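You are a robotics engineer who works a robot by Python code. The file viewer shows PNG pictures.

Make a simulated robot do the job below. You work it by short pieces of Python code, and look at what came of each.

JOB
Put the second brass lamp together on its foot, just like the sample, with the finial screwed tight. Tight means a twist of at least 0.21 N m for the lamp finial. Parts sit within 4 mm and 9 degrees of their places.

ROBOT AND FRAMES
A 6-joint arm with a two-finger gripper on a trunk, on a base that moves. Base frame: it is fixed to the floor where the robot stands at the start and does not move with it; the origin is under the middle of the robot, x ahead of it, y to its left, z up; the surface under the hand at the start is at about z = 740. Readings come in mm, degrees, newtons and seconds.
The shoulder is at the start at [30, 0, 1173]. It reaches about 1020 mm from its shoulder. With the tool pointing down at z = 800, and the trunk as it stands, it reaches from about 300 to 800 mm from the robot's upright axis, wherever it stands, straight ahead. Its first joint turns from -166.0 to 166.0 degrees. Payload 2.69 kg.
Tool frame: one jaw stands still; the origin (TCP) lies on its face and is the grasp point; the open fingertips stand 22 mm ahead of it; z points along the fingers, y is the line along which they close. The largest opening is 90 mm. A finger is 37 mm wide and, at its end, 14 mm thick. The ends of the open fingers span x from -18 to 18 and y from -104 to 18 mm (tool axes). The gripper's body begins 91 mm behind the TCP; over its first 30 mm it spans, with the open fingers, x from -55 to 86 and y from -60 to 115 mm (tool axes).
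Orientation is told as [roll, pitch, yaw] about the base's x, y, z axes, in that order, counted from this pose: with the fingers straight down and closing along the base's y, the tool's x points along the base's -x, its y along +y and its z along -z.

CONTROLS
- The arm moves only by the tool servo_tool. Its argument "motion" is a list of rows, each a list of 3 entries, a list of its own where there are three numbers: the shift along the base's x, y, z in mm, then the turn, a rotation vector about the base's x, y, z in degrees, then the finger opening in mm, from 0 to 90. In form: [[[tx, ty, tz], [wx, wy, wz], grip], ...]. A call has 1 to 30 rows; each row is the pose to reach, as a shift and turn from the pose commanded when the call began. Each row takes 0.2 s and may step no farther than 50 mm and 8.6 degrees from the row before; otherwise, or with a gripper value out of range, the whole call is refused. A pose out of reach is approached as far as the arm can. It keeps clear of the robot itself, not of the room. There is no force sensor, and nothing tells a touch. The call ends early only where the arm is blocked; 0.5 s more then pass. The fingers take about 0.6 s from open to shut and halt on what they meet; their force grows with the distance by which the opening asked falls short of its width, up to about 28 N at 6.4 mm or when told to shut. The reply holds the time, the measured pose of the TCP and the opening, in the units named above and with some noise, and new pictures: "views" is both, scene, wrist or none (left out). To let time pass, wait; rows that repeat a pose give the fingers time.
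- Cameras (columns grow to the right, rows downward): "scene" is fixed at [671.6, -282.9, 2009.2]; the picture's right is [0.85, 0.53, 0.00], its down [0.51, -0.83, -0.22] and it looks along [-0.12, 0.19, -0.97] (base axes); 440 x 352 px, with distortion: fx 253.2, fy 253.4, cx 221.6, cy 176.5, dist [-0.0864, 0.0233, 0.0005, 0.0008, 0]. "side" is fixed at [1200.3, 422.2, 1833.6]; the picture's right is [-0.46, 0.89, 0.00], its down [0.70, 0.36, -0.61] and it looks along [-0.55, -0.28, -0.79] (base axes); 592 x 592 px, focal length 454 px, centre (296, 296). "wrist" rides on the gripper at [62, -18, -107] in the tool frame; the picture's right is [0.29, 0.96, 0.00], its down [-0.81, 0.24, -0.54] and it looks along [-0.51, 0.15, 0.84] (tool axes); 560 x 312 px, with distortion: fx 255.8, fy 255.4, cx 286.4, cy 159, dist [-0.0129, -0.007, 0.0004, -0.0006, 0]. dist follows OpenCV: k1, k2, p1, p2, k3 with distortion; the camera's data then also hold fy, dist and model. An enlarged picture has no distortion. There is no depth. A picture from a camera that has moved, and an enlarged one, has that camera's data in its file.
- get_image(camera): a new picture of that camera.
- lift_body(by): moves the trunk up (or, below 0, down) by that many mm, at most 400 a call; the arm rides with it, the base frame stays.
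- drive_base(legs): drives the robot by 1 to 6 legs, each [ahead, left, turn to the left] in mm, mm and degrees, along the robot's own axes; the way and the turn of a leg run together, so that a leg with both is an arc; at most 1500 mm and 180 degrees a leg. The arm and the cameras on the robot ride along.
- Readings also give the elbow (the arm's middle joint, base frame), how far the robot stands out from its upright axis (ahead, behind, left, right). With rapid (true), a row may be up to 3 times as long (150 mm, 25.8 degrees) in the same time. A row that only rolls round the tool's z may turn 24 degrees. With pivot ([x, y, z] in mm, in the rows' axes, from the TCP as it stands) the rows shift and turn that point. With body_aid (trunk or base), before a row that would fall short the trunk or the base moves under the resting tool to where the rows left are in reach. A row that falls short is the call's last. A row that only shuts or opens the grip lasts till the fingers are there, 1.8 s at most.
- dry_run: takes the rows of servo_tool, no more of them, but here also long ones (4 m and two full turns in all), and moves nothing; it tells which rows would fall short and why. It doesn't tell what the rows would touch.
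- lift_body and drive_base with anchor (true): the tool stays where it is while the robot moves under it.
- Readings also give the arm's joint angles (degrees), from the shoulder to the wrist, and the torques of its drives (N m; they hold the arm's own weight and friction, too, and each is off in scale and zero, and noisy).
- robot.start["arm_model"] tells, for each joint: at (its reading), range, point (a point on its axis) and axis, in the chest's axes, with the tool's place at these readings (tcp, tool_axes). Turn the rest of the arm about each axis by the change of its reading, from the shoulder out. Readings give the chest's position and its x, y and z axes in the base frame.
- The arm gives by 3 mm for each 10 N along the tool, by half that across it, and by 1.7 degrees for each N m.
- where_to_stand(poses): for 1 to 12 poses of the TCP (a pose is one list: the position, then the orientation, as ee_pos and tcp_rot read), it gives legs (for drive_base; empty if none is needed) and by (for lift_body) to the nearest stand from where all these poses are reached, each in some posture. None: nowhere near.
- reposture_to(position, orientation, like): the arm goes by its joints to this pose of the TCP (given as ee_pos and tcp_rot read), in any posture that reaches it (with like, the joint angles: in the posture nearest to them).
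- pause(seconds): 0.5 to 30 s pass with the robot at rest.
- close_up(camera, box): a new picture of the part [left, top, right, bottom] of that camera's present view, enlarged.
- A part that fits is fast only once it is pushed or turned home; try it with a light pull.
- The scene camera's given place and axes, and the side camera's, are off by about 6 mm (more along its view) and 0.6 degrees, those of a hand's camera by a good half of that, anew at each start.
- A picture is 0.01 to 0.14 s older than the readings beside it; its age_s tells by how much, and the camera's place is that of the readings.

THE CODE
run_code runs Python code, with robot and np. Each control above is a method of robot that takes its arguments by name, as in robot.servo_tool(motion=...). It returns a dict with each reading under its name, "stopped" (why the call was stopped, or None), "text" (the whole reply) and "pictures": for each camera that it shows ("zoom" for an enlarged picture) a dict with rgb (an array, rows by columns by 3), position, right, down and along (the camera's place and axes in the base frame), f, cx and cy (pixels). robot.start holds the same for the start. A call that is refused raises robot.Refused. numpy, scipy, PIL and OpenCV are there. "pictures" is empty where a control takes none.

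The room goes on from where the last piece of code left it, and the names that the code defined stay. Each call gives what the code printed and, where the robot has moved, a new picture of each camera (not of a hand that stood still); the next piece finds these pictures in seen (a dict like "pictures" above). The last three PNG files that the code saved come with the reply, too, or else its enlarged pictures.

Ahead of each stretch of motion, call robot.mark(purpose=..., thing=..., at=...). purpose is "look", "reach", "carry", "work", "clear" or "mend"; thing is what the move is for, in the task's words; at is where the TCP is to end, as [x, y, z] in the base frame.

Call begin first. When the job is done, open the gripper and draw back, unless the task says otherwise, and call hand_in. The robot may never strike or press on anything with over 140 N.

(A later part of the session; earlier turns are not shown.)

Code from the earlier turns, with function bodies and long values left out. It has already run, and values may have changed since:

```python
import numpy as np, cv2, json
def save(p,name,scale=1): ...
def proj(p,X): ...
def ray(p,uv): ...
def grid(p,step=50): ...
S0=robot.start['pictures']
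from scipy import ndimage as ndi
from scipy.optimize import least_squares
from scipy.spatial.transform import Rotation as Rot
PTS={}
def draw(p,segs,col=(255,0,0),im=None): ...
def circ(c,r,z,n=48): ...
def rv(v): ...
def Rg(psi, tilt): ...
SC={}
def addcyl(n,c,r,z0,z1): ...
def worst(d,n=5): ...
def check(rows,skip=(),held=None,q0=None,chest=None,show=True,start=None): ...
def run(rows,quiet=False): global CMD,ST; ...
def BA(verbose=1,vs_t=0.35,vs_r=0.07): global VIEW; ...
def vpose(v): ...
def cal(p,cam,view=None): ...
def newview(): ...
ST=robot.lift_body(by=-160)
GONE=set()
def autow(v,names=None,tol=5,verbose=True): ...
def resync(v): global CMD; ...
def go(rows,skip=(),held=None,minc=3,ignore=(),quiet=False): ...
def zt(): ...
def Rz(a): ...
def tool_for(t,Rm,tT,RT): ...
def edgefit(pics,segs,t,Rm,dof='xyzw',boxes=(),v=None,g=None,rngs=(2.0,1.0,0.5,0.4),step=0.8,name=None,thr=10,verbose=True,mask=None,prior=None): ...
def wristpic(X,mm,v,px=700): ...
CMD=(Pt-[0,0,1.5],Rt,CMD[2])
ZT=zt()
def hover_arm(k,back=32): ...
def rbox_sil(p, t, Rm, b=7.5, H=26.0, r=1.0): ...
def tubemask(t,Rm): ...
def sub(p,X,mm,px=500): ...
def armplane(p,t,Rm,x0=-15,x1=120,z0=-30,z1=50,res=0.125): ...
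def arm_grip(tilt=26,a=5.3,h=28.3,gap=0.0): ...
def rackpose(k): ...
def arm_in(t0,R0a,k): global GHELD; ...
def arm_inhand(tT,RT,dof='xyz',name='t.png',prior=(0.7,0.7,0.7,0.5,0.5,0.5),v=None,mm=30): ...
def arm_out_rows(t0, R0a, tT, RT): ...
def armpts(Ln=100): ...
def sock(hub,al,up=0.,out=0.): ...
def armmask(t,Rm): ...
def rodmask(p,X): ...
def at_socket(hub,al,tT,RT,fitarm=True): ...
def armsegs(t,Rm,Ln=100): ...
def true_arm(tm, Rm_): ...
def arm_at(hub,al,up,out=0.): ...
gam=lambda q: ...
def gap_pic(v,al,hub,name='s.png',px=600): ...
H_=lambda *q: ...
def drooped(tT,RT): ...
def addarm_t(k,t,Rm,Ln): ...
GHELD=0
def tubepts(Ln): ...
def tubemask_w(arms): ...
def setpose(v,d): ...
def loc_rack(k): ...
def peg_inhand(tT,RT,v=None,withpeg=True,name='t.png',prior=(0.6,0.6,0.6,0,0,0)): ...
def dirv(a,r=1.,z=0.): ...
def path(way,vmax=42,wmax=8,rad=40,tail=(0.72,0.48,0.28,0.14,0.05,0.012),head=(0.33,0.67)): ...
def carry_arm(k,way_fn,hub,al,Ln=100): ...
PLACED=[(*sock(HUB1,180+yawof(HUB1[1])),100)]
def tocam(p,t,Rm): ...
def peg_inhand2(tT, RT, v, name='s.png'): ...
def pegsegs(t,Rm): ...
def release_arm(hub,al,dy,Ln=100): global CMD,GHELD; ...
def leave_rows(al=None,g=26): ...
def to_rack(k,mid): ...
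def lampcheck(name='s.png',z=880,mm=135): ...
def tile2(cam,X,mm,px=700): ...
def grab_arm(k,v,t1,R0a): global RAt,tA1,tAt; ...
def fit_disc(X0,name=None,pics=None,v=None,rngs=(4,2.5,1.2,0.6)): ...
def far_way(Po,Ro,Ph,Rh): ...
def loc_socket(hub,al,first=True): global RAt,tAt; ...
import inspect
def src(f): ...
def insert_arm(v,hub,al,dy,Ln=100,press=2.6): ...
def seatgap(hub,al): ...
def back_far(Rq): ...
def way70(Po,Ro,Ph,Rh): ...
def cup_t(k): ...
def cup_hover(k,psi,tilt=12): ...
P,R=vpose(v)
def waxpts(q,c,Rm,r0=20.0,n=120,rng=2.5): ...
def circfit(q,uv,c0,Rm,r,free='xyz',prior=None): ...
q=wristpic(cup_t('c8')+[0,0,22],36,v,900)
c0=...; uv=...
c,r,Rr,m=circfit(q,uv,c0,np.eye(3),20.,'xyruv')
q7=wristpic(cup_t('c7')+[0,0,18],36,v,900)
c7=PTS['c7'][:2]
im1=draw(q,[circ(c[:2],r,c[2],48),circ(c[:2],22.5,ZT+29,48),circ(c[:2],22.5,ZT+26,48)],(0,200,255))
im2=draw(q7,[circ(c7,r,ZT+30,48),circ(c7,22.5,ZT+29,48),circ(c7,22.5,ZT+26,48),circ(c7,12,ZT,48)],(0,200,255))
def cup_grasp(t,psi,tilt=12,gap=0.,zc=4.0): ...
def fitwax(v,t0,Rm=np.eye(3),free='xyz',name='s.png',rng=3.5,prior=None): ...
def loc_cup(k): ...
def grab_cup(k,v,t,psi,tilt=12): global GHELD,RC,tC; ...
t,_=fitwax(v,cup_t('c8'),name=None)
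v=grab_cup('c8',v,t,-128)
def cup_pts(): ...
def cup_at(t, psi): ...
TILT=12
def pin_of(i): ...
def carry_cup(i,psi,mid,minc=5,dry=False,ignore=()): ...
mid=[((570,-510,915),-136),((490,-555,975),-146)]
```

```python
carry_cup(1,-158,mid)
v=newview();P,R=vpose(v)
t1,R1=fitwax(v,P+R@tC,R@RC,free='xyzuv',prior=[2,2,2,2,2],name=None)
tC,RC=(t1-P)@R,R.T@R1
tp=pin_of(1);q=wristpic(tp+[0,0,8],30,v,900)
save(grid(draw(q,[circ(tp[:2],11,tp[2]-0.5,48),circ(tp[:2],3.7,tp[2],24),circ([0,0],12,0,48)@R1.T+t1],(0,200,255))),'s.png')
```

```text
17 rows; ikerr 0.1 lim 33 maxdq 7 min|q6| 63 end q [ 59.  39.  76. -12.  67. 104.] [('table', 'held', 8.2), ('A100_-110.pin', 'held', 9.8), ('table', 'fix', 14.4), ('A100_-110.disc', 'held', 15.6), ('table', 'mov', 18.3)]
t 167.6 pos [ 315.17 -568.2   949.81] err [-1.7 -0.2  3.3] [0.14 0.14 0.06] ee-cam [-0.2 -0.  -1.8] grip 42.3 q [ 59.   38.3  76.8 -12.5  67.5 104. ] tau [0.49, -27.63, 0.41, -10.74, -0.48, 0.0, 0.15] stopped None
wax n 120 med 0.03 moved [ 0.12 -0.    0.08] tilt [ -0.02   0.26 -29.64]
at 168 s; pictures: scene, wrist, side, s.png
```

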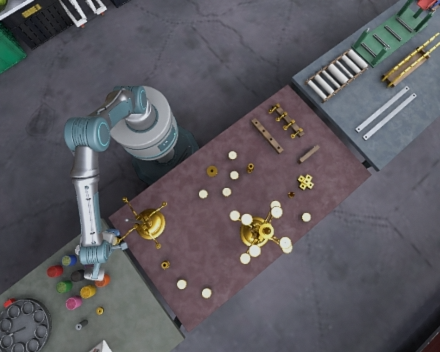

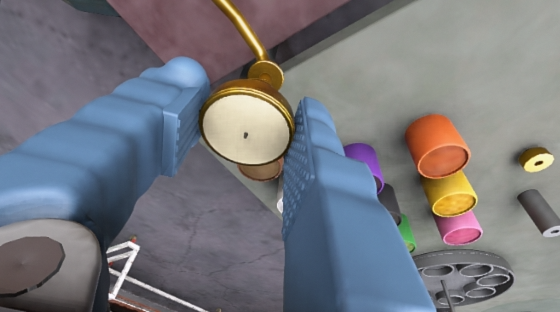

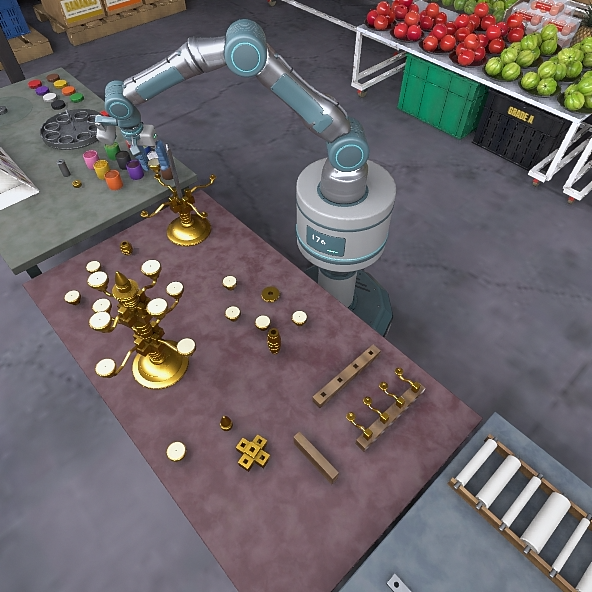

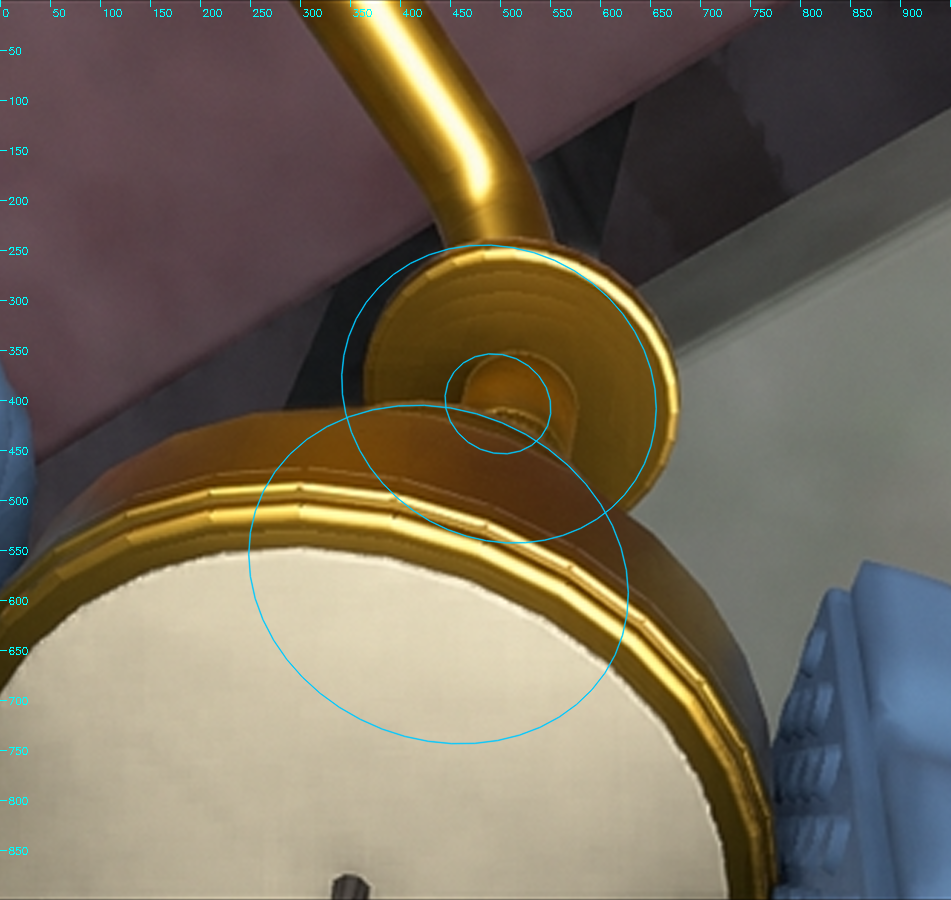

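```python
from scipy.spatial import ConvexHull
def hullmask(ptsw,pad=0.6):
    def m(p,X):
        u=proj(p,ptsw);H_=ConvexHull(u);d=np.dot(ptsw.mean(0)-p['position'],p['along']);x=proj(p,X)
        return (x@H_.equations[:,:2].T+H_.equations[:,2]).max(1)>pad*p['f']/d
    return m
def cup_dense(): return np.vstack([circ([0,0],r,h,48) for r,h in((12,0),(18.5,16),(22.5,27),(22.5,31))])
def loc_pin(i,v=None,zprior=0.25):
    global tC,RC
    v=newview() if v is None else v;P,R=vpose(v)
    t1,R1=fitwax(v,P+R@tC,R@RC,free='xyzuv',prior=[2,2,2,2,2],name=None);tC,RC=(t1-P)@R,R.T@R1
    tp=pin_of(i);Rm=PLACED[i][1]@rv([0,np.radians(1.7),0]);q=wristpic(tp,22,v,700)
    qg=dict(q,rgb=np.clip((np.asarray(q['rgb'])/255.)**0.7*255,0,255).astype(np.uint8))
    dc=(np.array(q['position'])-tp)@Rm;a0=np.arctan2(dc[1],dc[0])
    def arc(r,z,w): a=a0+np.radians(np.linspace(-w,w,31));return np.c_[r*np.cos(a),r*np.sin(a),np.full(31,z)]
    segs=[arc(11.03,-1.7,80),arc(11.03,-1.1,125)[:6],arc(11.03,-1.1,125)[-6:]]
    hm=hullmask(cup_dense()@R1.T+t1)
    t2,_=edgefit([qg],segs,tp,Rm,'xy',(),v,rngs=(4,2.5,1.2),step=0.4,thr=4,mask=hm,verbose=False)
    t3,_=edgefit([qg],segs,t2,Rm,'xyz',(),v,rngs=(1.0,0.6,0.4),step=0.4,thr=4,mask=hm,verbose=True)
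    los=(t2-q['position']);los/=np.linalg.norm(los);t4=t3-0.5*los*((t3-t2)@los)
    save(draw(q,[s@Rm.T+t4 for s in segs+[circ([0,0],3.7,0,24),circ([0,0],3.7,9.2,24)]],(0,200,255)),'s.png')
    print('xy fit',t2-tp,'xyz fit',t3-tp);setpose(v,t4-tp);P,R=vpose(v)
    print('cup bottom - seat',P+R@tC-tp,'true-cmd',P-CMD[0]);return v
v=loc_pin(1,v)
```

```text
wax n 120 med 0.03 moved [0.   0.01 0.01] tilt [ -0.01   0.26 -29.64]
edgefit [ 308.31 -549.98  896.08] [-109.58    1.7     0.  ] moved [ 0.08 -0.03  0.11] n [89] med 0.02 sd [0.27 0.12 0.65]
xy fit [ 0.32 -1.44  0.  ] xyz fit [ 0.4  -1.47  0.11]
cup bottom - seat [-2.13  1.33 21.52] true-cmd [-2.12  1.27  2.37]
at 168 s; pictures: s.png
```

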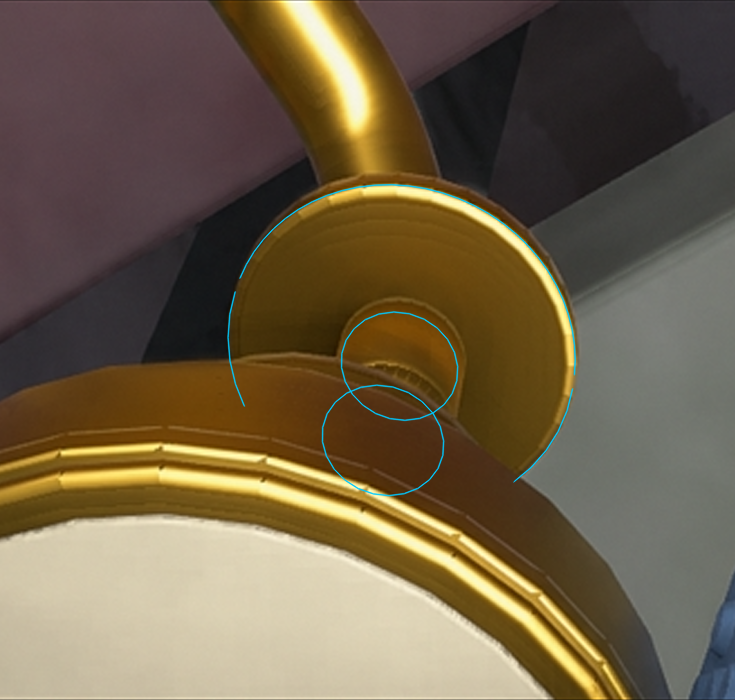

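```python
def brassimg(q):
    a=cv2.GaussianBlur(np.asarray(q['rgb']).astype(np.float32),(0,0),1.0);r,g,b=a[...,0],a[...,1],a[...,2]
    s=np.clip(np.maximum((np.minimum(r,g*1.6)-b)/(r+g+b+25)/0.30,(g-b)/55),0,1)
    return dict(q,rgb=np.repeat((s*255).astype(np.uint8)[...,None],3,2))
def loc_pin(i,v=None):
    global tC,RC
    v=newview() if v is None else v;P,R=vpose(v)
    t1,R1=fitwax(v,P+R@tC,R@RC,free='xyzuv',prior=[2,2,2,2,2],name=None);tC,RC=(t1-P)@R,R.T@R1
    tp=pin_of(i);Rm=PLACED[i][1]@rv([0,np.radians(1.7),0]);q=wristpic(tp,22,v,700);qb=brassimg(q)
    dc=(np.array(q['position'])-tp)@Rm;a0=np.arctan2(dc[1],dc[0])
    def arc(r,z,w): a=a0+np.radians(np.linspace(-w,w,31));return np.c_[r*np.cos(a),r*np.sin(a),np.full(31,z)]
    segs=[arc(11.03,-1.7,88),arc(11.03,-0.6,125)[:5],arc(11.03,-0.6,125)[-5:]]
    hm=hullmask(cup_dense()@R1.T+t1,1.0)
    t2,_=edgefit([qb],segs,tp,Rm,'xy',(),v,rngs=(4,2.5,1.2),step=0.4,thr=10,mask=hm,verbose=False)
    t3,_=edgefit([qb],segs,t2,Rm,'xyz',(),v,rngs=(1.0,0.6,0.4),step=0.4,thr=10,mask=hm,verbose=True)
    los=(t2-q['position']);los/=np.linalg.norm(los);t4=t3-0.7*los*((t3-t2)@los)
    sg=[s@Rm.T+t4 for s in segs+[circ([0,0],3.9,0,24),circ([0,0],3.7,9.2,24)]]
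    save(np.hstack([draw(q,sg,(0,200,255))['rgb'] if isinstance(draw(q,sg),dict) else draw(q,sg,(0,200,255)),qb['rgb']]),'s.png')
    print('xy fit',t2-tp,'xyz fit',t3-tp);setpose(v,t4-tp);P,R=vpose(v)
    print('cup bottom - seat',P+R@tC-tp,'true-cmd',P-CMD[0]);return v
v=loc_pin(1,v)
```

```text
wax n 120 med 0.03 moved [-0.01 -0.   -0.01] tilt [ -0.01   0.26 -29.64]
edgefit [ 308.52 -548.26  896.13] [-109.58    1.7     0.  ] moved [0.03 0.01 0.16] n [72] med 0.05 sd [0.45 0.25 1.08]
xy fit [0.57 0.24 0.  ] xyz fit [0.6  0.25 0.16]
cup bottom - seat [-2.69  1.1  21.45] true-cmd [-2.67  1.04  2.3 ]
at 168 s; pictures: s.png
```

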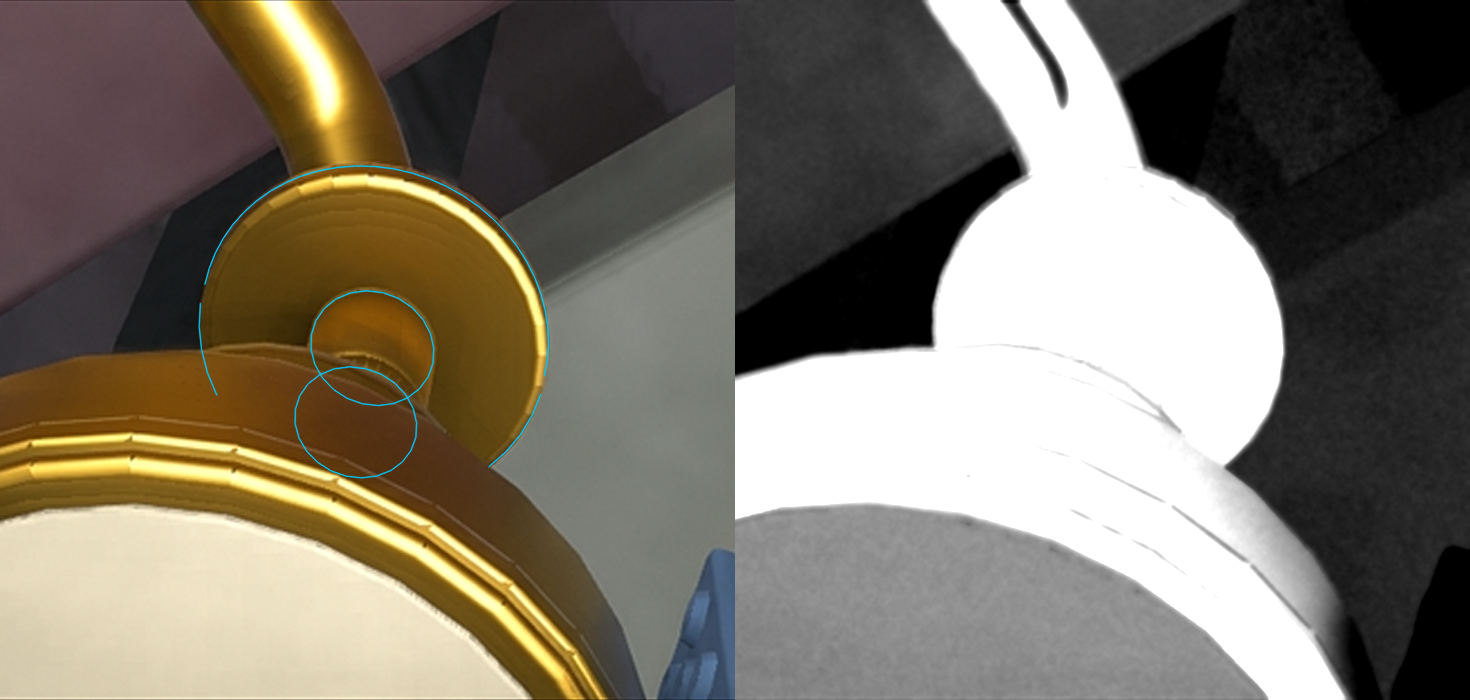

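```python
def cup_rows(i,psi,seq):
    tp=pin_of(i);o=CMD[0]+CMD[1]@tC-tp;o[2]=0;out=PLACED[i][1][:,0]
    return [(*cup_at(tp+f*o+out*0.03*np.clip(h,0,9)+[0,0,h],psi),34) for h,f in seq]
resync(v);h0=(CMD[0]+CMD[1]@tC-pin_of(1))[2]
robot.mark(purpose='work',thing='cup',at=[float(x) for x in cup_at(pin_of(1),-158)[0]])
run(cup_rows(1,-158,[(h0-2,0.5),(15,0.1),(12,0),(10,0),(7.5,0),(5.5,0)]))
v=newview();P,R=vpose(v);t1,R1=fitwax(v,P+R@tC,R@RC,free='xyzuv',prior=[2,2,2,2,2],name='s.png');print(t1-pin_of(1))
```

```text
t 169.1 pos [ 318.47 -570.01  934.55] err [ 1.8 -1.8  1.6] [-0.18 -0.24  0.12] ee-cam [-0.1  0.9 -2.2] grip 42.3 q [ 59.   39.2  77.5 -12.3  65.4 104.3] tau [-1.17, -26.55, 0.73, -8.95, 0.03, 0.12, 0.22] stopped None
wax n 120 med 0.03 moved [-0.01 -0.02 -0.01] tilt [ -0.17  -0.25 -29.57]
[ 1.81 -1.68  5.92]
at 169 s; pictures: scene, wrist, side, s.png
```

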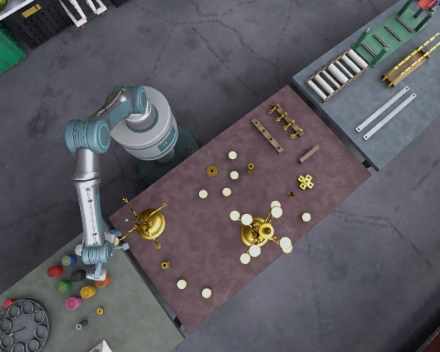

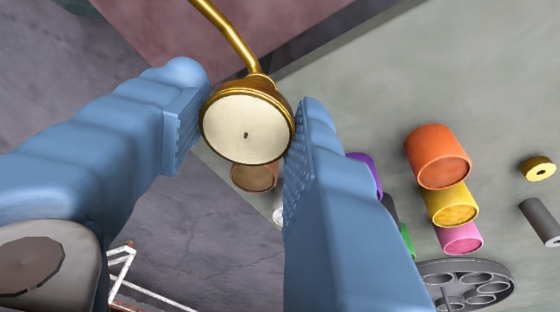

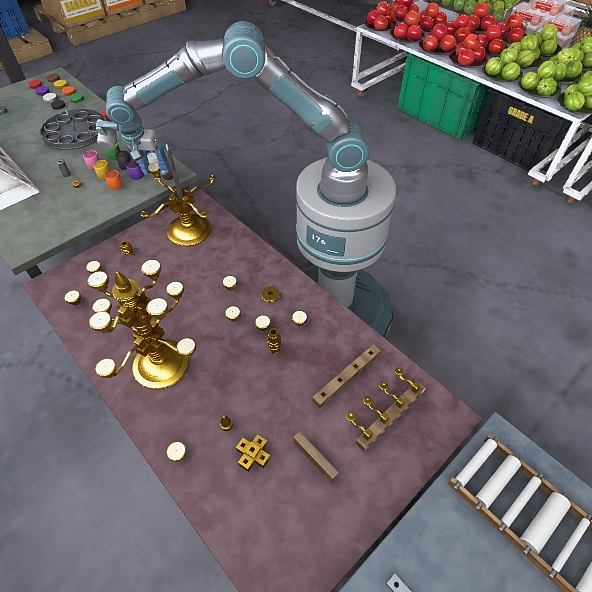

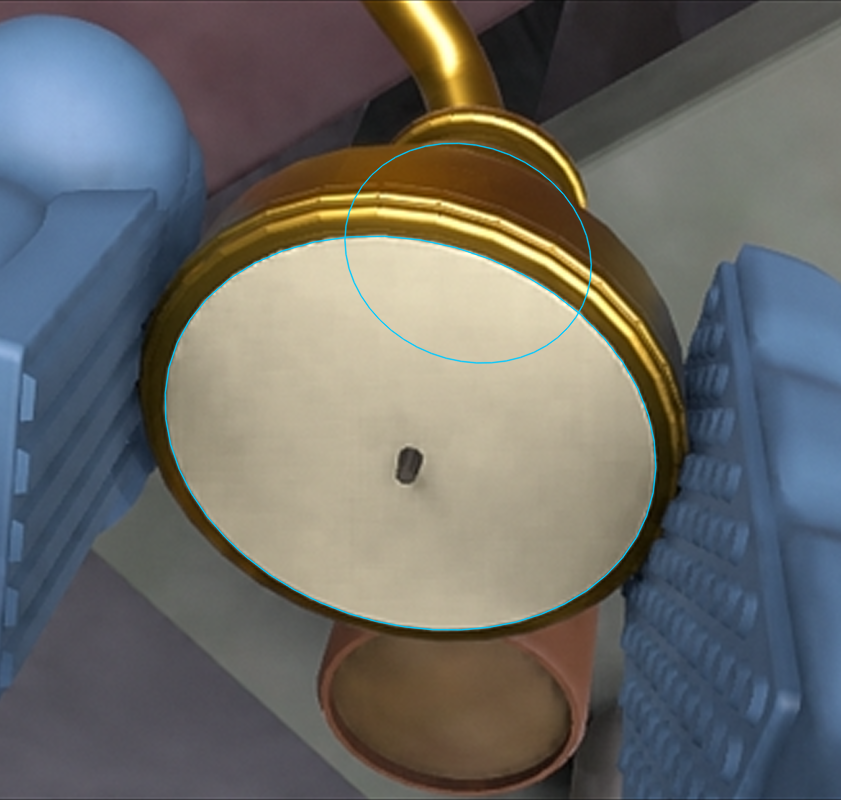

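```python
def cup_gap(i,name='s.png'):
    v=newview();P,R=vpose(v);t1,R1=fitwax(v,P+R@tC,R@RC,free='xyzuv',prior=[2,2,2,2,2],name=None)
    print('by readings',t1-pin_of(i))
    q=wristpic(t1,22,v,700);qb=brassimg(q);Rm=PLACED[i][1];tp=t1-[0,0,max(0,(t1-pin_of(i))[2])]
    dc=(np.array(q['position'])-tp)@Rm;a0=np.arctan2(dc[1],dc[0]);a=a0+np.radians(np.linspace(-80,80,31));s=np.c_[11.03*np.cos(a),11.03*np.sin(a),np.full(31,-1.7)]
    try:
        t2,_=edgefit([qb],[s],tp,Rm,'xyz',(),v,rngs=(3,1.5,0.6),step=0.3,thr=10,mask=hullmask(cup_dense()@R1.T+t1,0.3),verbose=False,prior=[0.5,0.5,10,0,0,0]);print('cup over seat',t1-t2)
    except Exception as e: t2=tp;print(e)
    save(draw(q,[s@Rm.T+t2,circ([0,0],12,0,48)@R1.T+t1],(0,200,255)),name);return v
v=cup_gap(1)
```

```text
wax n 120 med 0.03 moved [-0.   -0.02 -0.  ] tilt [ -0.16  -0.25 -29.57]
by readings [ 1.82 -1.68  5.93]
cup over seat [-0.86 -0.56  5.93]
at 169 s; pictures: s.png
```

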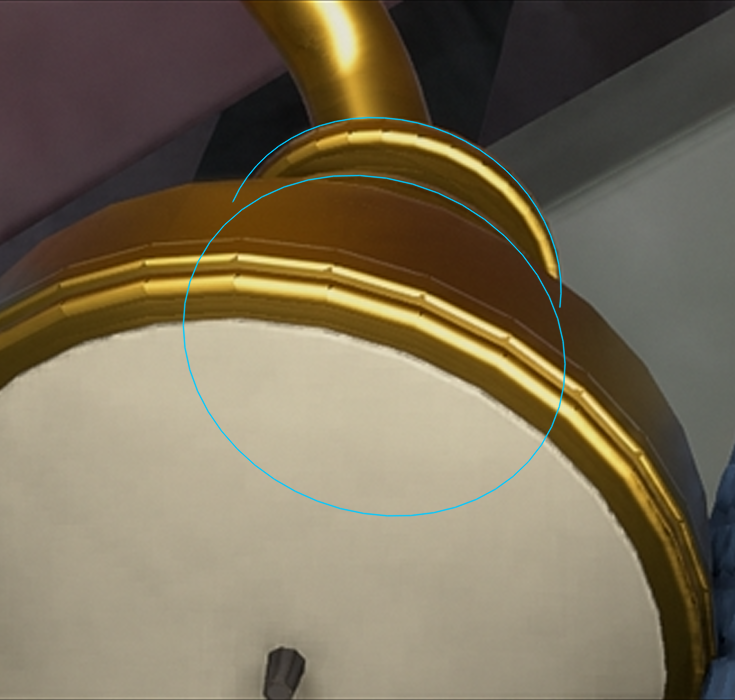

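```python
run(cup_rows(1,-158,[(3,0),(0.6,0),(-1.0,0),(-1.4,0)]))
v=cup_gap(1)
```

```text
t 170.0 pos [ 317.01 -568.75  927.89] err [ 0.3 -0.7  1.9] [-0.02 -0.43  0.03] ee-cam [ 0.9  0.3 -1. ] grip 42.3 q [ 59.   39.6  78.  -12.2  64.6 104.4] tau [0.46, -26.54, 0.39, -9.56, -0.28, 0.17, 0.09] stopped None
wax n 120 med 0.02 moved [-0.   -0.01 -0.  ] tilt [  0.04  -0.36 -29.62]
by readings [ 0.94 -0.59 -0.07]
cup over seat [0. 0. 0.]
at 170 s; pictures: scene, wrist, side, s.png
```

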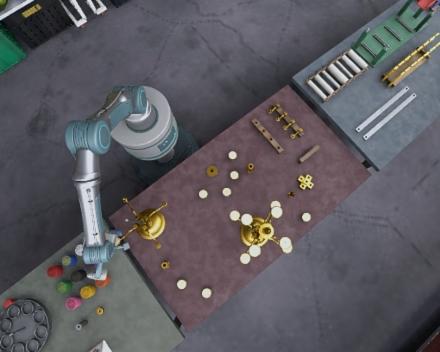

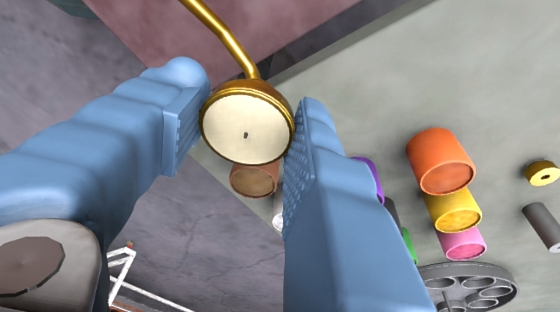

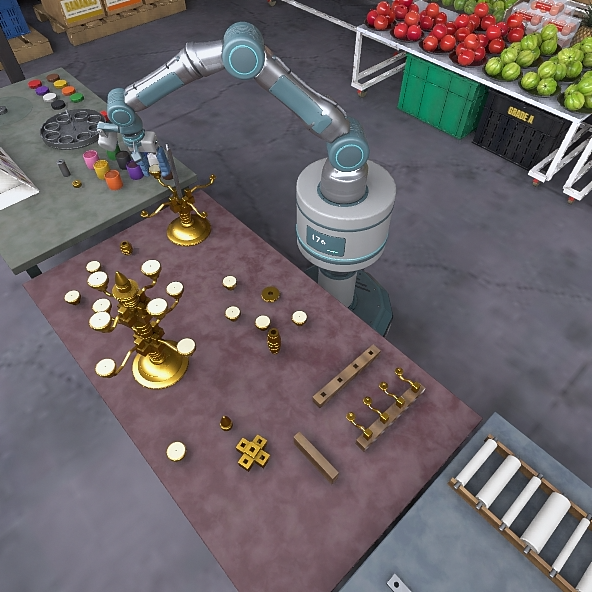

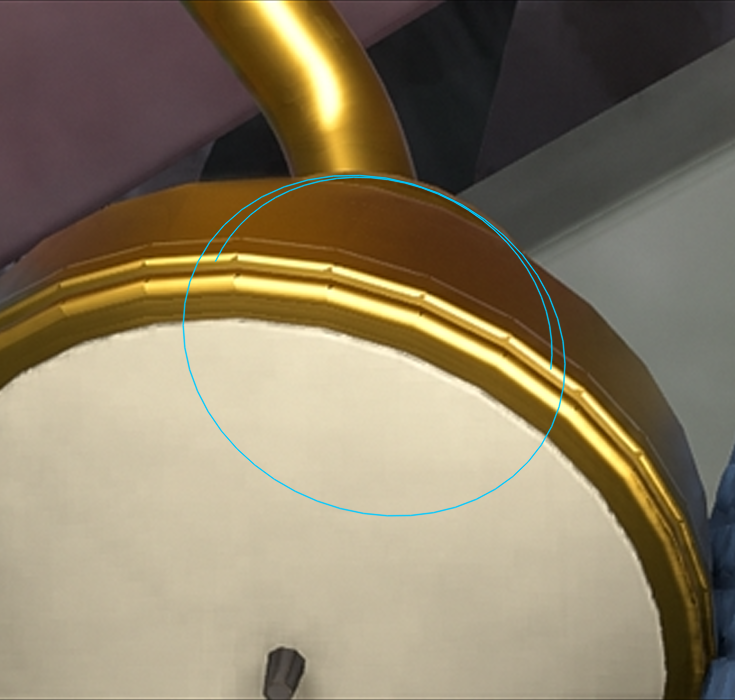

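```python
CUPS={}
def leave_cup(i):
    global GHELD,CMD
    Pc,Rc=CMD[:2];tp=pin_of(i);robot.mark(purpose='clear',thing='cup',at=[float(x) for x in Pc+[0,0,50]])
    run([(Pc,Rc,53)],quiet=True);GHELD=0;CMD=(CMD[0]+[0,0,1.0],CMD[1],CMD[2])
    addcyl('cup%d'%i,tp[:2],23,tp[2],tp[2]+34);CUPS[i]=tp
def up_rows(g=58):
    Pc,Rc=CMD[:2];ey=Rc[:,1];return [CMD,(Pc+2.5*ey+[0,0,7],Rc,55),(Pc+4.5*ey+[0,0,58],Rc,g)]
def to_cup(k,psi,mid,first=None,ignore=(),dry=False):
    Ph,Rh,_=cup_hover(k,psi,TILT)
    rows=path((first or up_rows())+[(np.array(p,float),Rg(a,TILT),58) for p,a in mid]+[(Ph+[0,0,55],Rh,58),(Ph,Rh,58)],rad=55,head=(0.15,0.45,0.75))
    if dry: Q,D,e=check(rows);print(Q[::2].round(),worst(D,10));return
    robot.mark(purpose='reach',thing='cup',at=[float(x) for x in cup_grasp(cup_t(k),psi,TILT)[0]])
    go(rows,ignore=list(ignore),minc=4)
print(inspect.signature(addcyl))
leave_cup(1)
mid=[((480,-590,985),-148)]
to_cup('c7',-140,mid,dry=True)
```

```text
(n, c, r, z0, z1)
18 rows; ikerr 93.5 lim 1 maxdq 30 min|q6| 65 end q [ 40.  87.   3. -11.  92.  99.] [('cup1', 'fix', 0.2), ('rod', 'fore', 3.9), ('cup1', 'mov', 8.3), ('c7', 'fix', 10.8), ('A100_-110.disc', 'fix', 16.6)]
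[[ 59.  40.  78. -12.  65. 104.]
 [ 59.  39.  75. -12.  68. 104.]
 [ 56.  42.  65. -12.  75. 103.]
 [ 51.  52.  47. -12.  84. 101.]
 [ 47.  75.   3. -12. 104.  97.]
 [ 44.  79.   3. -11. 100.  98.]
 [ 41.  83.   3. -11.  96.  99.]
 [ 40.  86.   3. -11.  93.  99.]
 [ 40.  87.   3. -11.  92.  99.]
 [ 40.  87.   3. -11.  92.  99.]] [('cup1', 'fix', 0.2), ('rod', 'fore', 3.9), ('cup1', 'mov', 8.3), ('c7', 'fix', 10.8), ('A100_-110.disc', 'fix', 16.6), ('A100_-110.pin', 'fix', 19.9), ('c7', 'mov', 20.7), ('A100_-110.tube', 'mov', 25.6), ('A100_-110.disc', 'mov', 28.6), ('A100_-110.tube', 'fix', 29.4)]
at 171 s; pictures: scene, wrist, side
```

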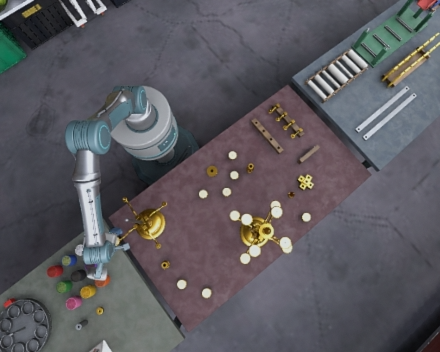

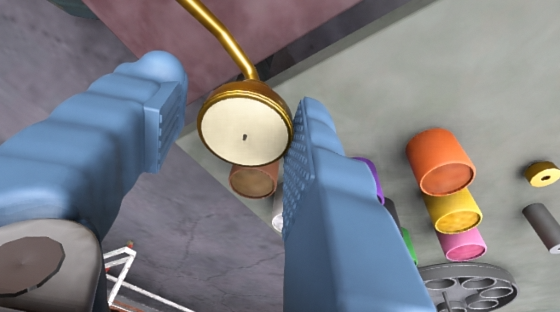

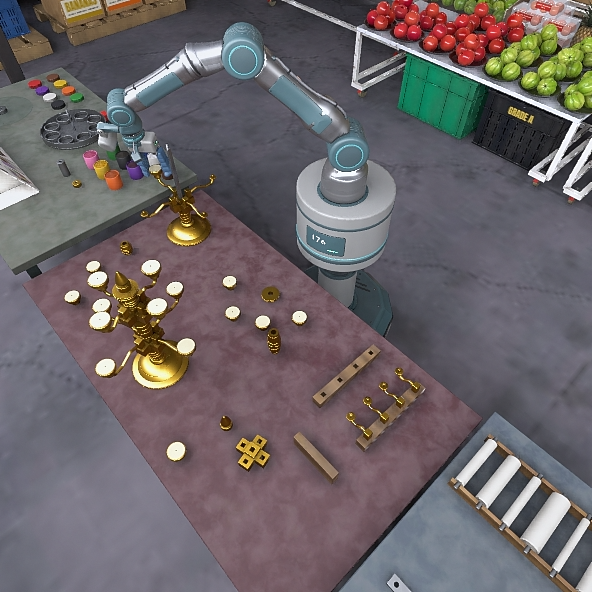

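```python
mid=[((440,-545,990),-157),((505,-400,975),-152)]
to_cup('c1',-150,mid,dry=True)
to_cup('c1',-150,mid,ignore=[('cup1','fix')])
v,t=loc_cup('c1')
```

```text
22 rows; ikerr 0.0 lim 31 maxdq 5 min|q6| 48 end q [ 17.  39. 102. -12.  48. 141.] [('cup1', 'fix', 0.2), ('cup1', 'mov', 8.3), ('c1', 'fix', 10.9), ('A100_-110.disc', 'fix', 16.5), ('A100_-110.pin', 'fix', 19.8)]
[[ 59.  40.  78. -12.  65. 104.]
 [ 59.  39.  75. -12.  68. 104.]
 [ 56.  40.  68. -12.  75. 105.]
 [ 50.  44.  61. -12.  79. 110.]
 [ 44.  42.  66. -11.  77. 114.]
 [ 37.  38.  74. -11.  73. 119.]
 [ 31.  35.  85. -11.  67. 125.]
 [ 25.  33.  94. -11.  61. 132.]
 [ 18.  34. 100. -11.  55. 139.]
 [ 17.  37. 102. -11.  50. 141.]
 [ 17.  38. 102. -12.  48. 141.]
 [ 17.  39. 102. -12.  48. 141.]] [('cup1', 'fix', 0.2), ('cup1', 'mov', 8.3), ('c1', 'fix', 10.9), ('A100_-110.disc', 'fix', 16.5), ('A100_-110.pin', 'fix', 19.8), ('c1', 'mov', 20.7), ('A100_-110.tube', 'mov', 25.4), ('A100_-110.disc', 'mov', 28.5), ('A100_-110.tube', 'fix', 29.2), ('A100_-110.pin', 'mov', 31.1)]
22 rows; ikerr 0.0 lim 31 maxdq 5 min|q6| 48 end q [ 17.  39. 102. -12.  48. 141.] [('cup1', 'fix', 0.2), ('cup1', 'mov', 8.3), ('c1', 'fix', 10.9), ('A100_-110.disc', 'fix', 16.5), ('A100_-110.pin', 'fix', 19.8)]
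t 176.1 pos [ 517.18 -188.3   809.03] err [ 2.6 -0.2  1. ] [-0.09 -0.32  0.23] ee-cam [ 0.3  1.5 -1.6] grip 57.4 q [ 17.   38.2 102.5 -12.   47.6 141.6] tau [0.46, -24.56, 0.86, -8.05, -0.36, 0.14, 0.2] stopped None
wax n 120 med 0.03 moved [ 0.53 -0.19  0.97] tilt [0. 0. 0.]
true-cmd [ 2.77  0.57 -0.77]
at 176 s; pictures: scene, wrist, side, s.png
```

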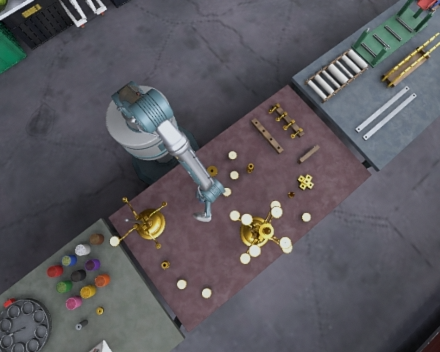

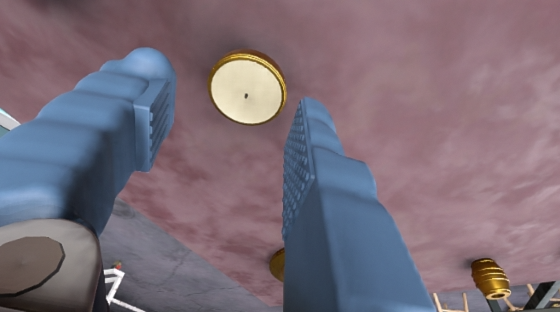

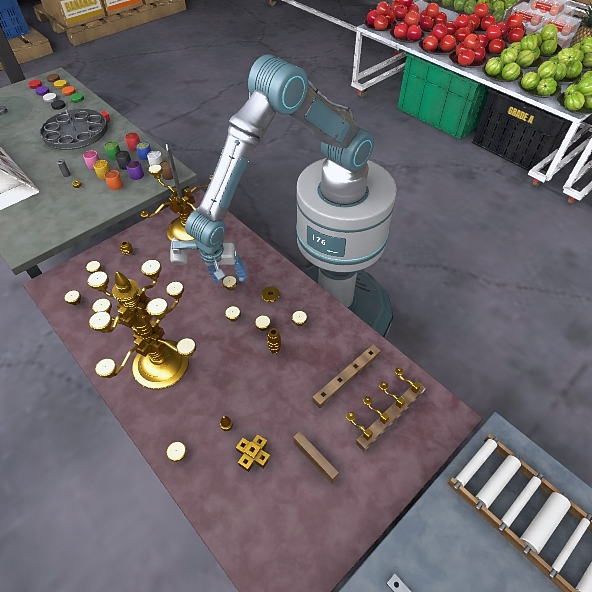

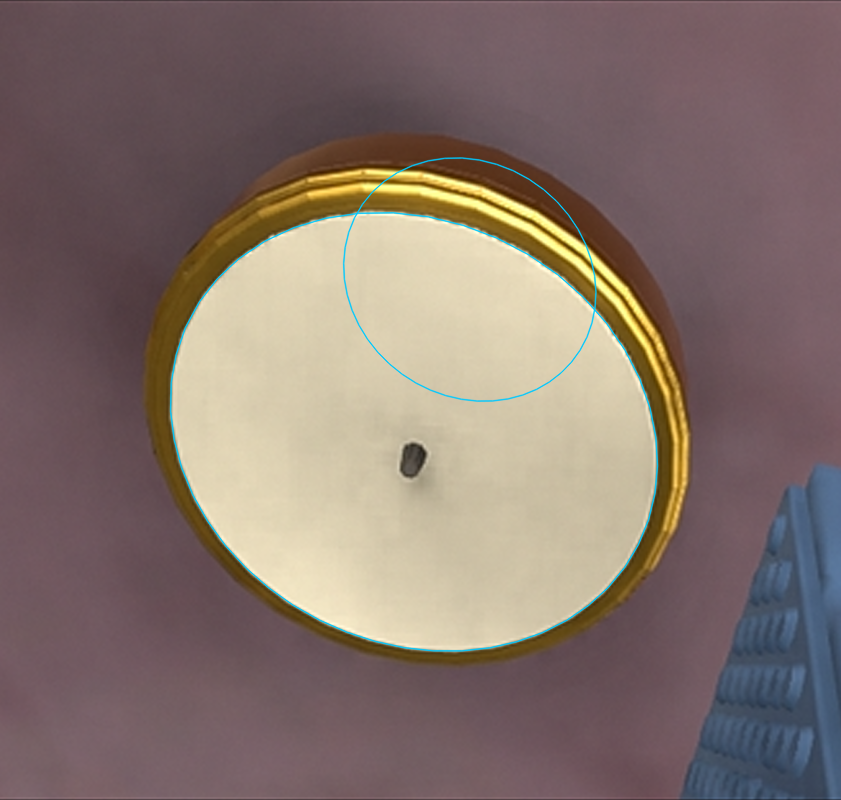

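```python
v=grab_cup('c1',v,t,-150)
assert 41<ST['gripper_width']<44
mid=[((515,-260,925),-142),((500,-400,975),-132)]
carry_cup(2,-128,mid,dry=True)
carry_cup(2,-128,mid)
v=loc_pin(2)
```

```text
7 rows; ikerr 0.0 lim 29 maxdq 1 min|q6| 44 end q [ 17.  42. 103. -13.  44. 143.] [('table', 'fix', 7.0), ('table', 'mov', 10.6), ('sample.L1', 'mount', 46.9), ('cap', 'mov', 52.0), ('sample.L1', 'cam', 57.3)]
t 178.3 pos [ 515.01 -186.63  772.2 ] err [ 1.8 -1.6  0.2] [ 0.15  0.32 -0.3 ] ee-cam [-0.8  0.7 -0.8] grip 42.5 q [ 17.   41.9 102.7 -12.4  44.5 142.9] tau [0.49, -25.18, 0.65, -7.68, -0.28, 0.04, 0.13] stopped None
wax n 120 med 0.03 moved [ 1.76 -2.21  0.71] tilt [ 0.26  0.58 -0.  ]
rim centre in tool [ -0.27 -21.43   3.21]
17 rows; ikerr 0.1 lim 29 maxdq 6 min|q6| 44 end q [ 42.  42.  71. -13.  66.  91.] [('table', 'held', 7.7), ('A100_-20.pin', 'held', 9.8), ('table', 'fix', 13.6), ('A100_-20.disc', 'held', 15.6), ('table', 'mov', 17.6)]
[[ 17.  42. 103. -12.  44. 143.]
 [ 17.  40. 102. -12.  47. 142.]
 [ 20.  35. 100. -12.  54. 135.]
 [ 24.  32.  95. -12.  60. 125.]
 [ 30.  32.  88. -13.  64. 113.]
 [ 36.  35.  80. -13.  67. 101.]
 [ 41.  39.  72. -13.  69.  92.]
 [ 42.  41.  71. -13.  67.  91.]
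 [ 42.  42.  71. -13.  66.  91.]] [('table', 'held', 7.7), ('A100_-20.pin', 'held', 9.8), ('table', 'fix', 13.6), ('A100_-20.disc', 'held', 15.6), ('table', 'mov', 17.6), ('A100_-20.pin', 'fix', 23.8), ('A100_-20.tube', 'held', 25.6), ('A100_-20.disc', 'fix', 26.4), ('A100_-20.pin', 'mov', 29.5), ('A100_-20.disc', 'mov', 32.4)]
17 rows; ikerr 0.1 lim 29 maxdq 6 min|q6| 44 end q [ 42.  42.  71. -13.  66.  91.] [('table', 'held', 7.7), ('A100_-20.pin', 'held', 9.8), ('table', 'fix', 13.6), ('A100_-20.disc', 'held', 15.6), ('table', 'mov', 17.6)]
t 182.0 pos [ 488.46 -481.06  946.51] err [-1.8  0.3  0. ] [ 0.04 -0.39  0.13] ee-cam [ 0.6 -0.7 -0. ] grip 42.5 q [ 42.3  40.6  72.9 -12.7  65.4  90.9] tau [0.18, -29.41, 0.32, -10.32, -0.63, -0.17, 0.21] stopped None
wax n 120 med 0.03 moved [-0.07 -0.05 -0.06] tilt [-0.04 -0.24 22.49]
edgefit [ 474.59 -469.42  896.34] [-18.88   1.7    0.  ] moved [0.08 0.13 0.37] n [71] med 0.04 sd [0.24 0.37 0.96]
xy fit [ 1.7  -0.67  0.  ] xyz fit [ 1.78 -0.53  0.37]
cup bottom - seat [-3.09  0.47 18.77] true-cmd [-3.17  0.55 -0.08]
at 182 s; pictures: scene, wrist, side, s.png
```

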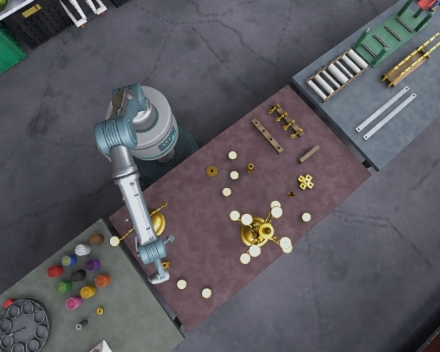

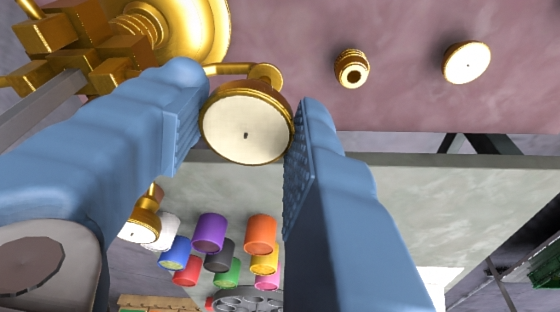

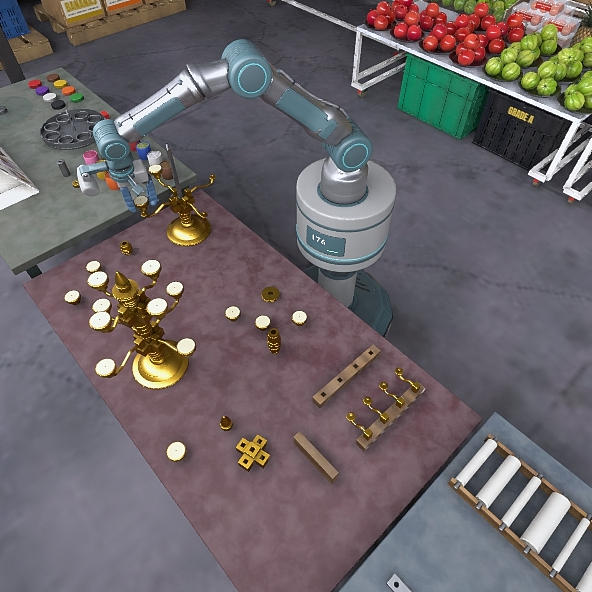

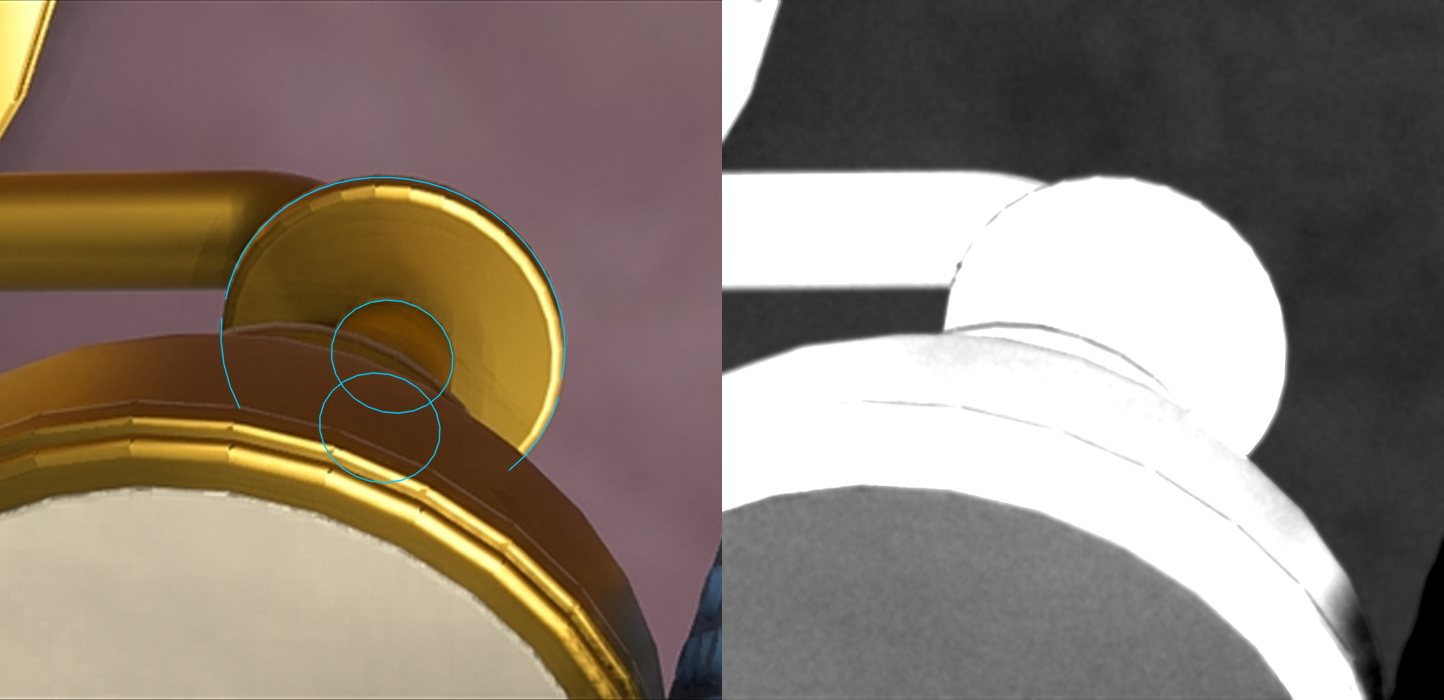

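```python
q=wristpic(pin_of(1)+[0,0,8],30,v,700);save(q['rgb'],'t.png')
def set_cup(i,psi,v):
    resync(v);h0=(CMD[0]+CMD[1]@tC-pin_of(i))[2]
    robot.mark(purpose='work',thing='cup',at=[float(x) for x in cup_at(pin_of(i),psi)[0]])
    if not run(cup_rows(i,psi,[(h0-1.5,0.5),(14.5,0.1),(12,0),(10.3,0),(8.3,0),(5.8,0),(3,0),(0.6,0),(-1.0,0),(-1.4,0)])): raise RuntimeError('stopped')
    return cup_gap(i)
v=set_cup(2,-128,v)
```

```text
t 184.2 pos [ 492.33 -481.23  927.02] err [2.1 0.1 0.9] [-0.28  0.19  0.09] ee-cam [ 0.6 -0.6  1.2] grip 42.5 q [ 41.9  42.1  73.3 -13.5  63.9  91.9] tau [-0.05, -28.81, 0.6, -9.59, -0.47, -0.09, 0.15] stopped None
wax n 120 med 0.03 moved [0.04 0.04 0.05] tilt [-0.15  0.25 22.4 ]
by readings [ 2.26 -0.33  0.13]
cup over seat [0.   0.   0.13]
at 184 s; pictures: scene, wrist, side, t.png, s.png
```

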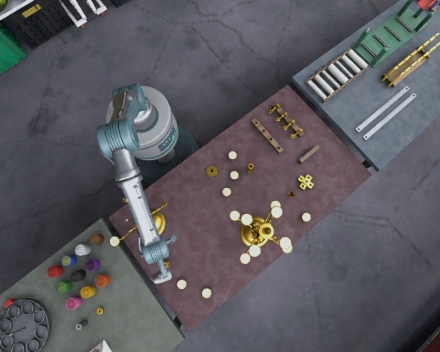

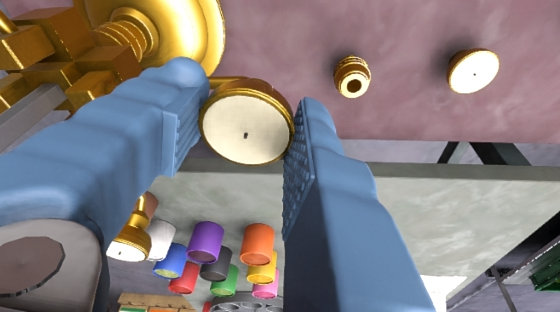

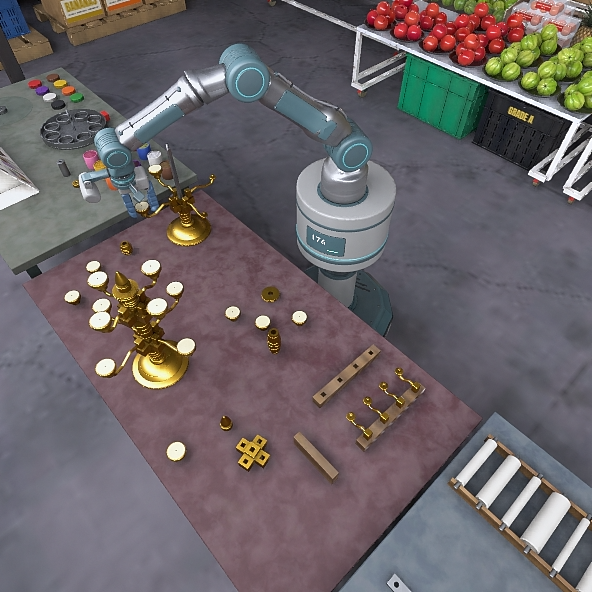

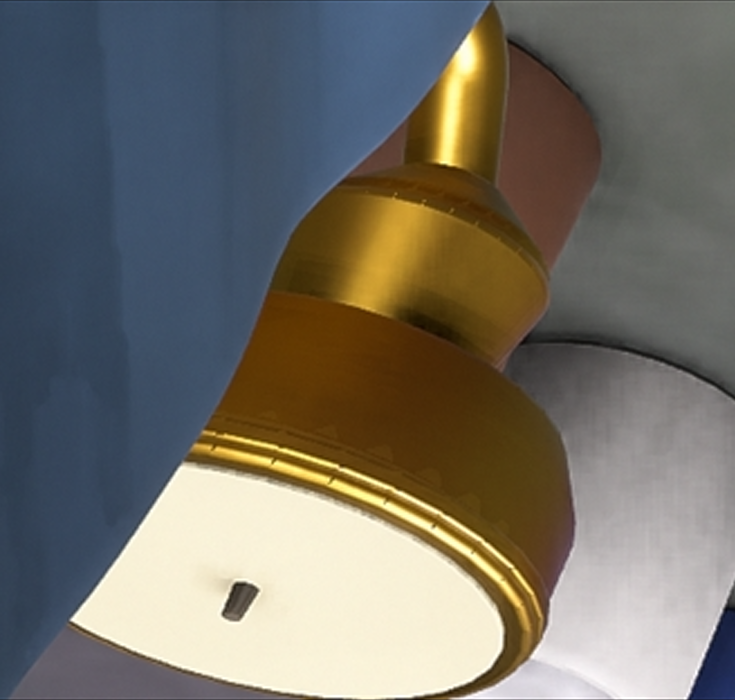

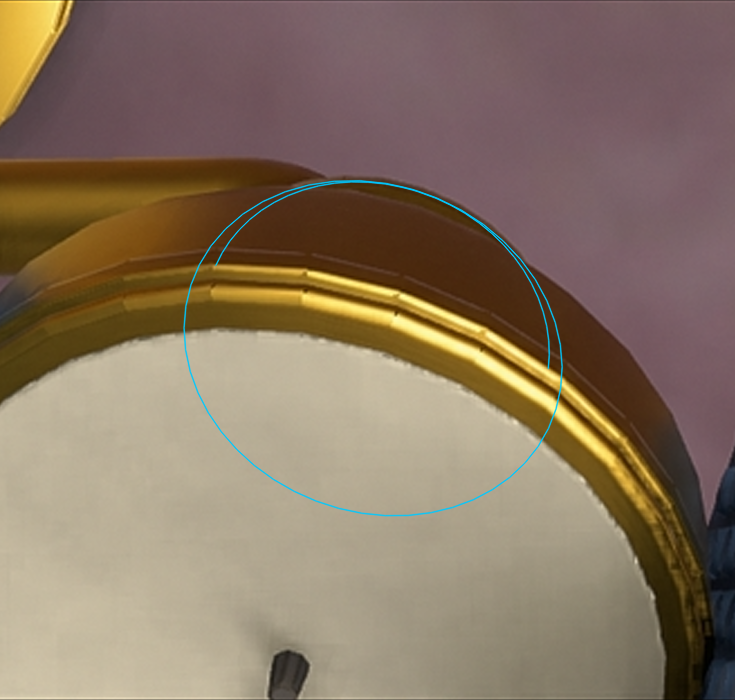

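```python
leave_cup(2)
mid=[((520,-330,990),-112),((520,-60,935),-72)]
to_cup('c4',-55,mid,dry=True)
to_cup('c4',-55,mid,ignore=[('cup2','fix')])
v,t=loc_cup('c4')
```

```text
24 rows; ikerr 0.1 lim 34 maxdq 6 min|q6| 32 end q [-16.  34. 111. -22.  32.  89.] [('cup2', 'fix', 0.3), ('cup2', 'mov', 8.2), ('c4', 'fix', 10.7), ('A100_-20.disc', 'fix', 17.0), ('A100_-20.pin', 'fix', 20.2)]
[[ 42.  42.  73. -14.  64.  92.]
 [ 42.  42.  70. -13.  67.  91.]
 [ 39.  37.  73. -13.  69.  89.]
 [ 33.  31.  84. -13.  64.  89.]
 [ 26.  26.  93. -14.  60.  87.]
 [ 18.  22. 102. -14.  54.  85.]
 [ 10.  19. 109. -15.  49.  83.]
 [  1.  19. 113. -16.  45.  82.]
 [ -7.  22. 113. -17.  42.  84.]
 [-15.  28. 111. -18.  39.  85.]
 [-16.  32. 111. -20.  34.  88.]
 [-16.  34. 111. -21.  33.  89.]
 [-16.  34. 111. -22.  32.  89.]] [('cup2', 'fix', 0.3), ('cup2', 'mov', 8.2), ('c4', 'fix', 10.7), ('A100_-20.disc', 'fix', 17.0), ('A100_-20.pin', 'fix', 20.2), ('c4', 'mov', 20.8), ('A100_-20.disc', 'mov', 28.1), ('A100_-20.tube', 'mov', 28.1), ('A100_-20.pin', 'mov', 30.7), ('A100_-20.tube', 'fix', 31.4)]
24 rows; ikerr 0.1 lim 34 maxdq 6 min|q6| 32 end q [-16.  34. 111. -22.  32.  89.] [('cup2', 'fix', 0.3), ('cup2', 'mov', 8.2), ('c4', 'fix', 10.7), ('A100_-20.disc', 'fix', 17.0), ('A100_-20.pin', 'fix', 20.2)]
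t 190.6 pos [545.65  99.65 807.5 ] err [ 2.1  0.1 -0.5] [-0.08  0.06  0.11] ee-cam [ 1.2  0.3 -0.9] grip 57.5 q [-16.1  34.  111.4 -21.7  32.5  89.2] tau [1.17, -23.65, 0.56, -7.69, -0.26, 0.04, 0.15] stopped None
wax n 116 med 0.19 moved [-0.52  1.57  2.92] tilt [0. 0. 0.]
true-cmd [ 2.68  0.24 -3.88]
at 191 s; pictures: scene, wrist, side, s.png
```

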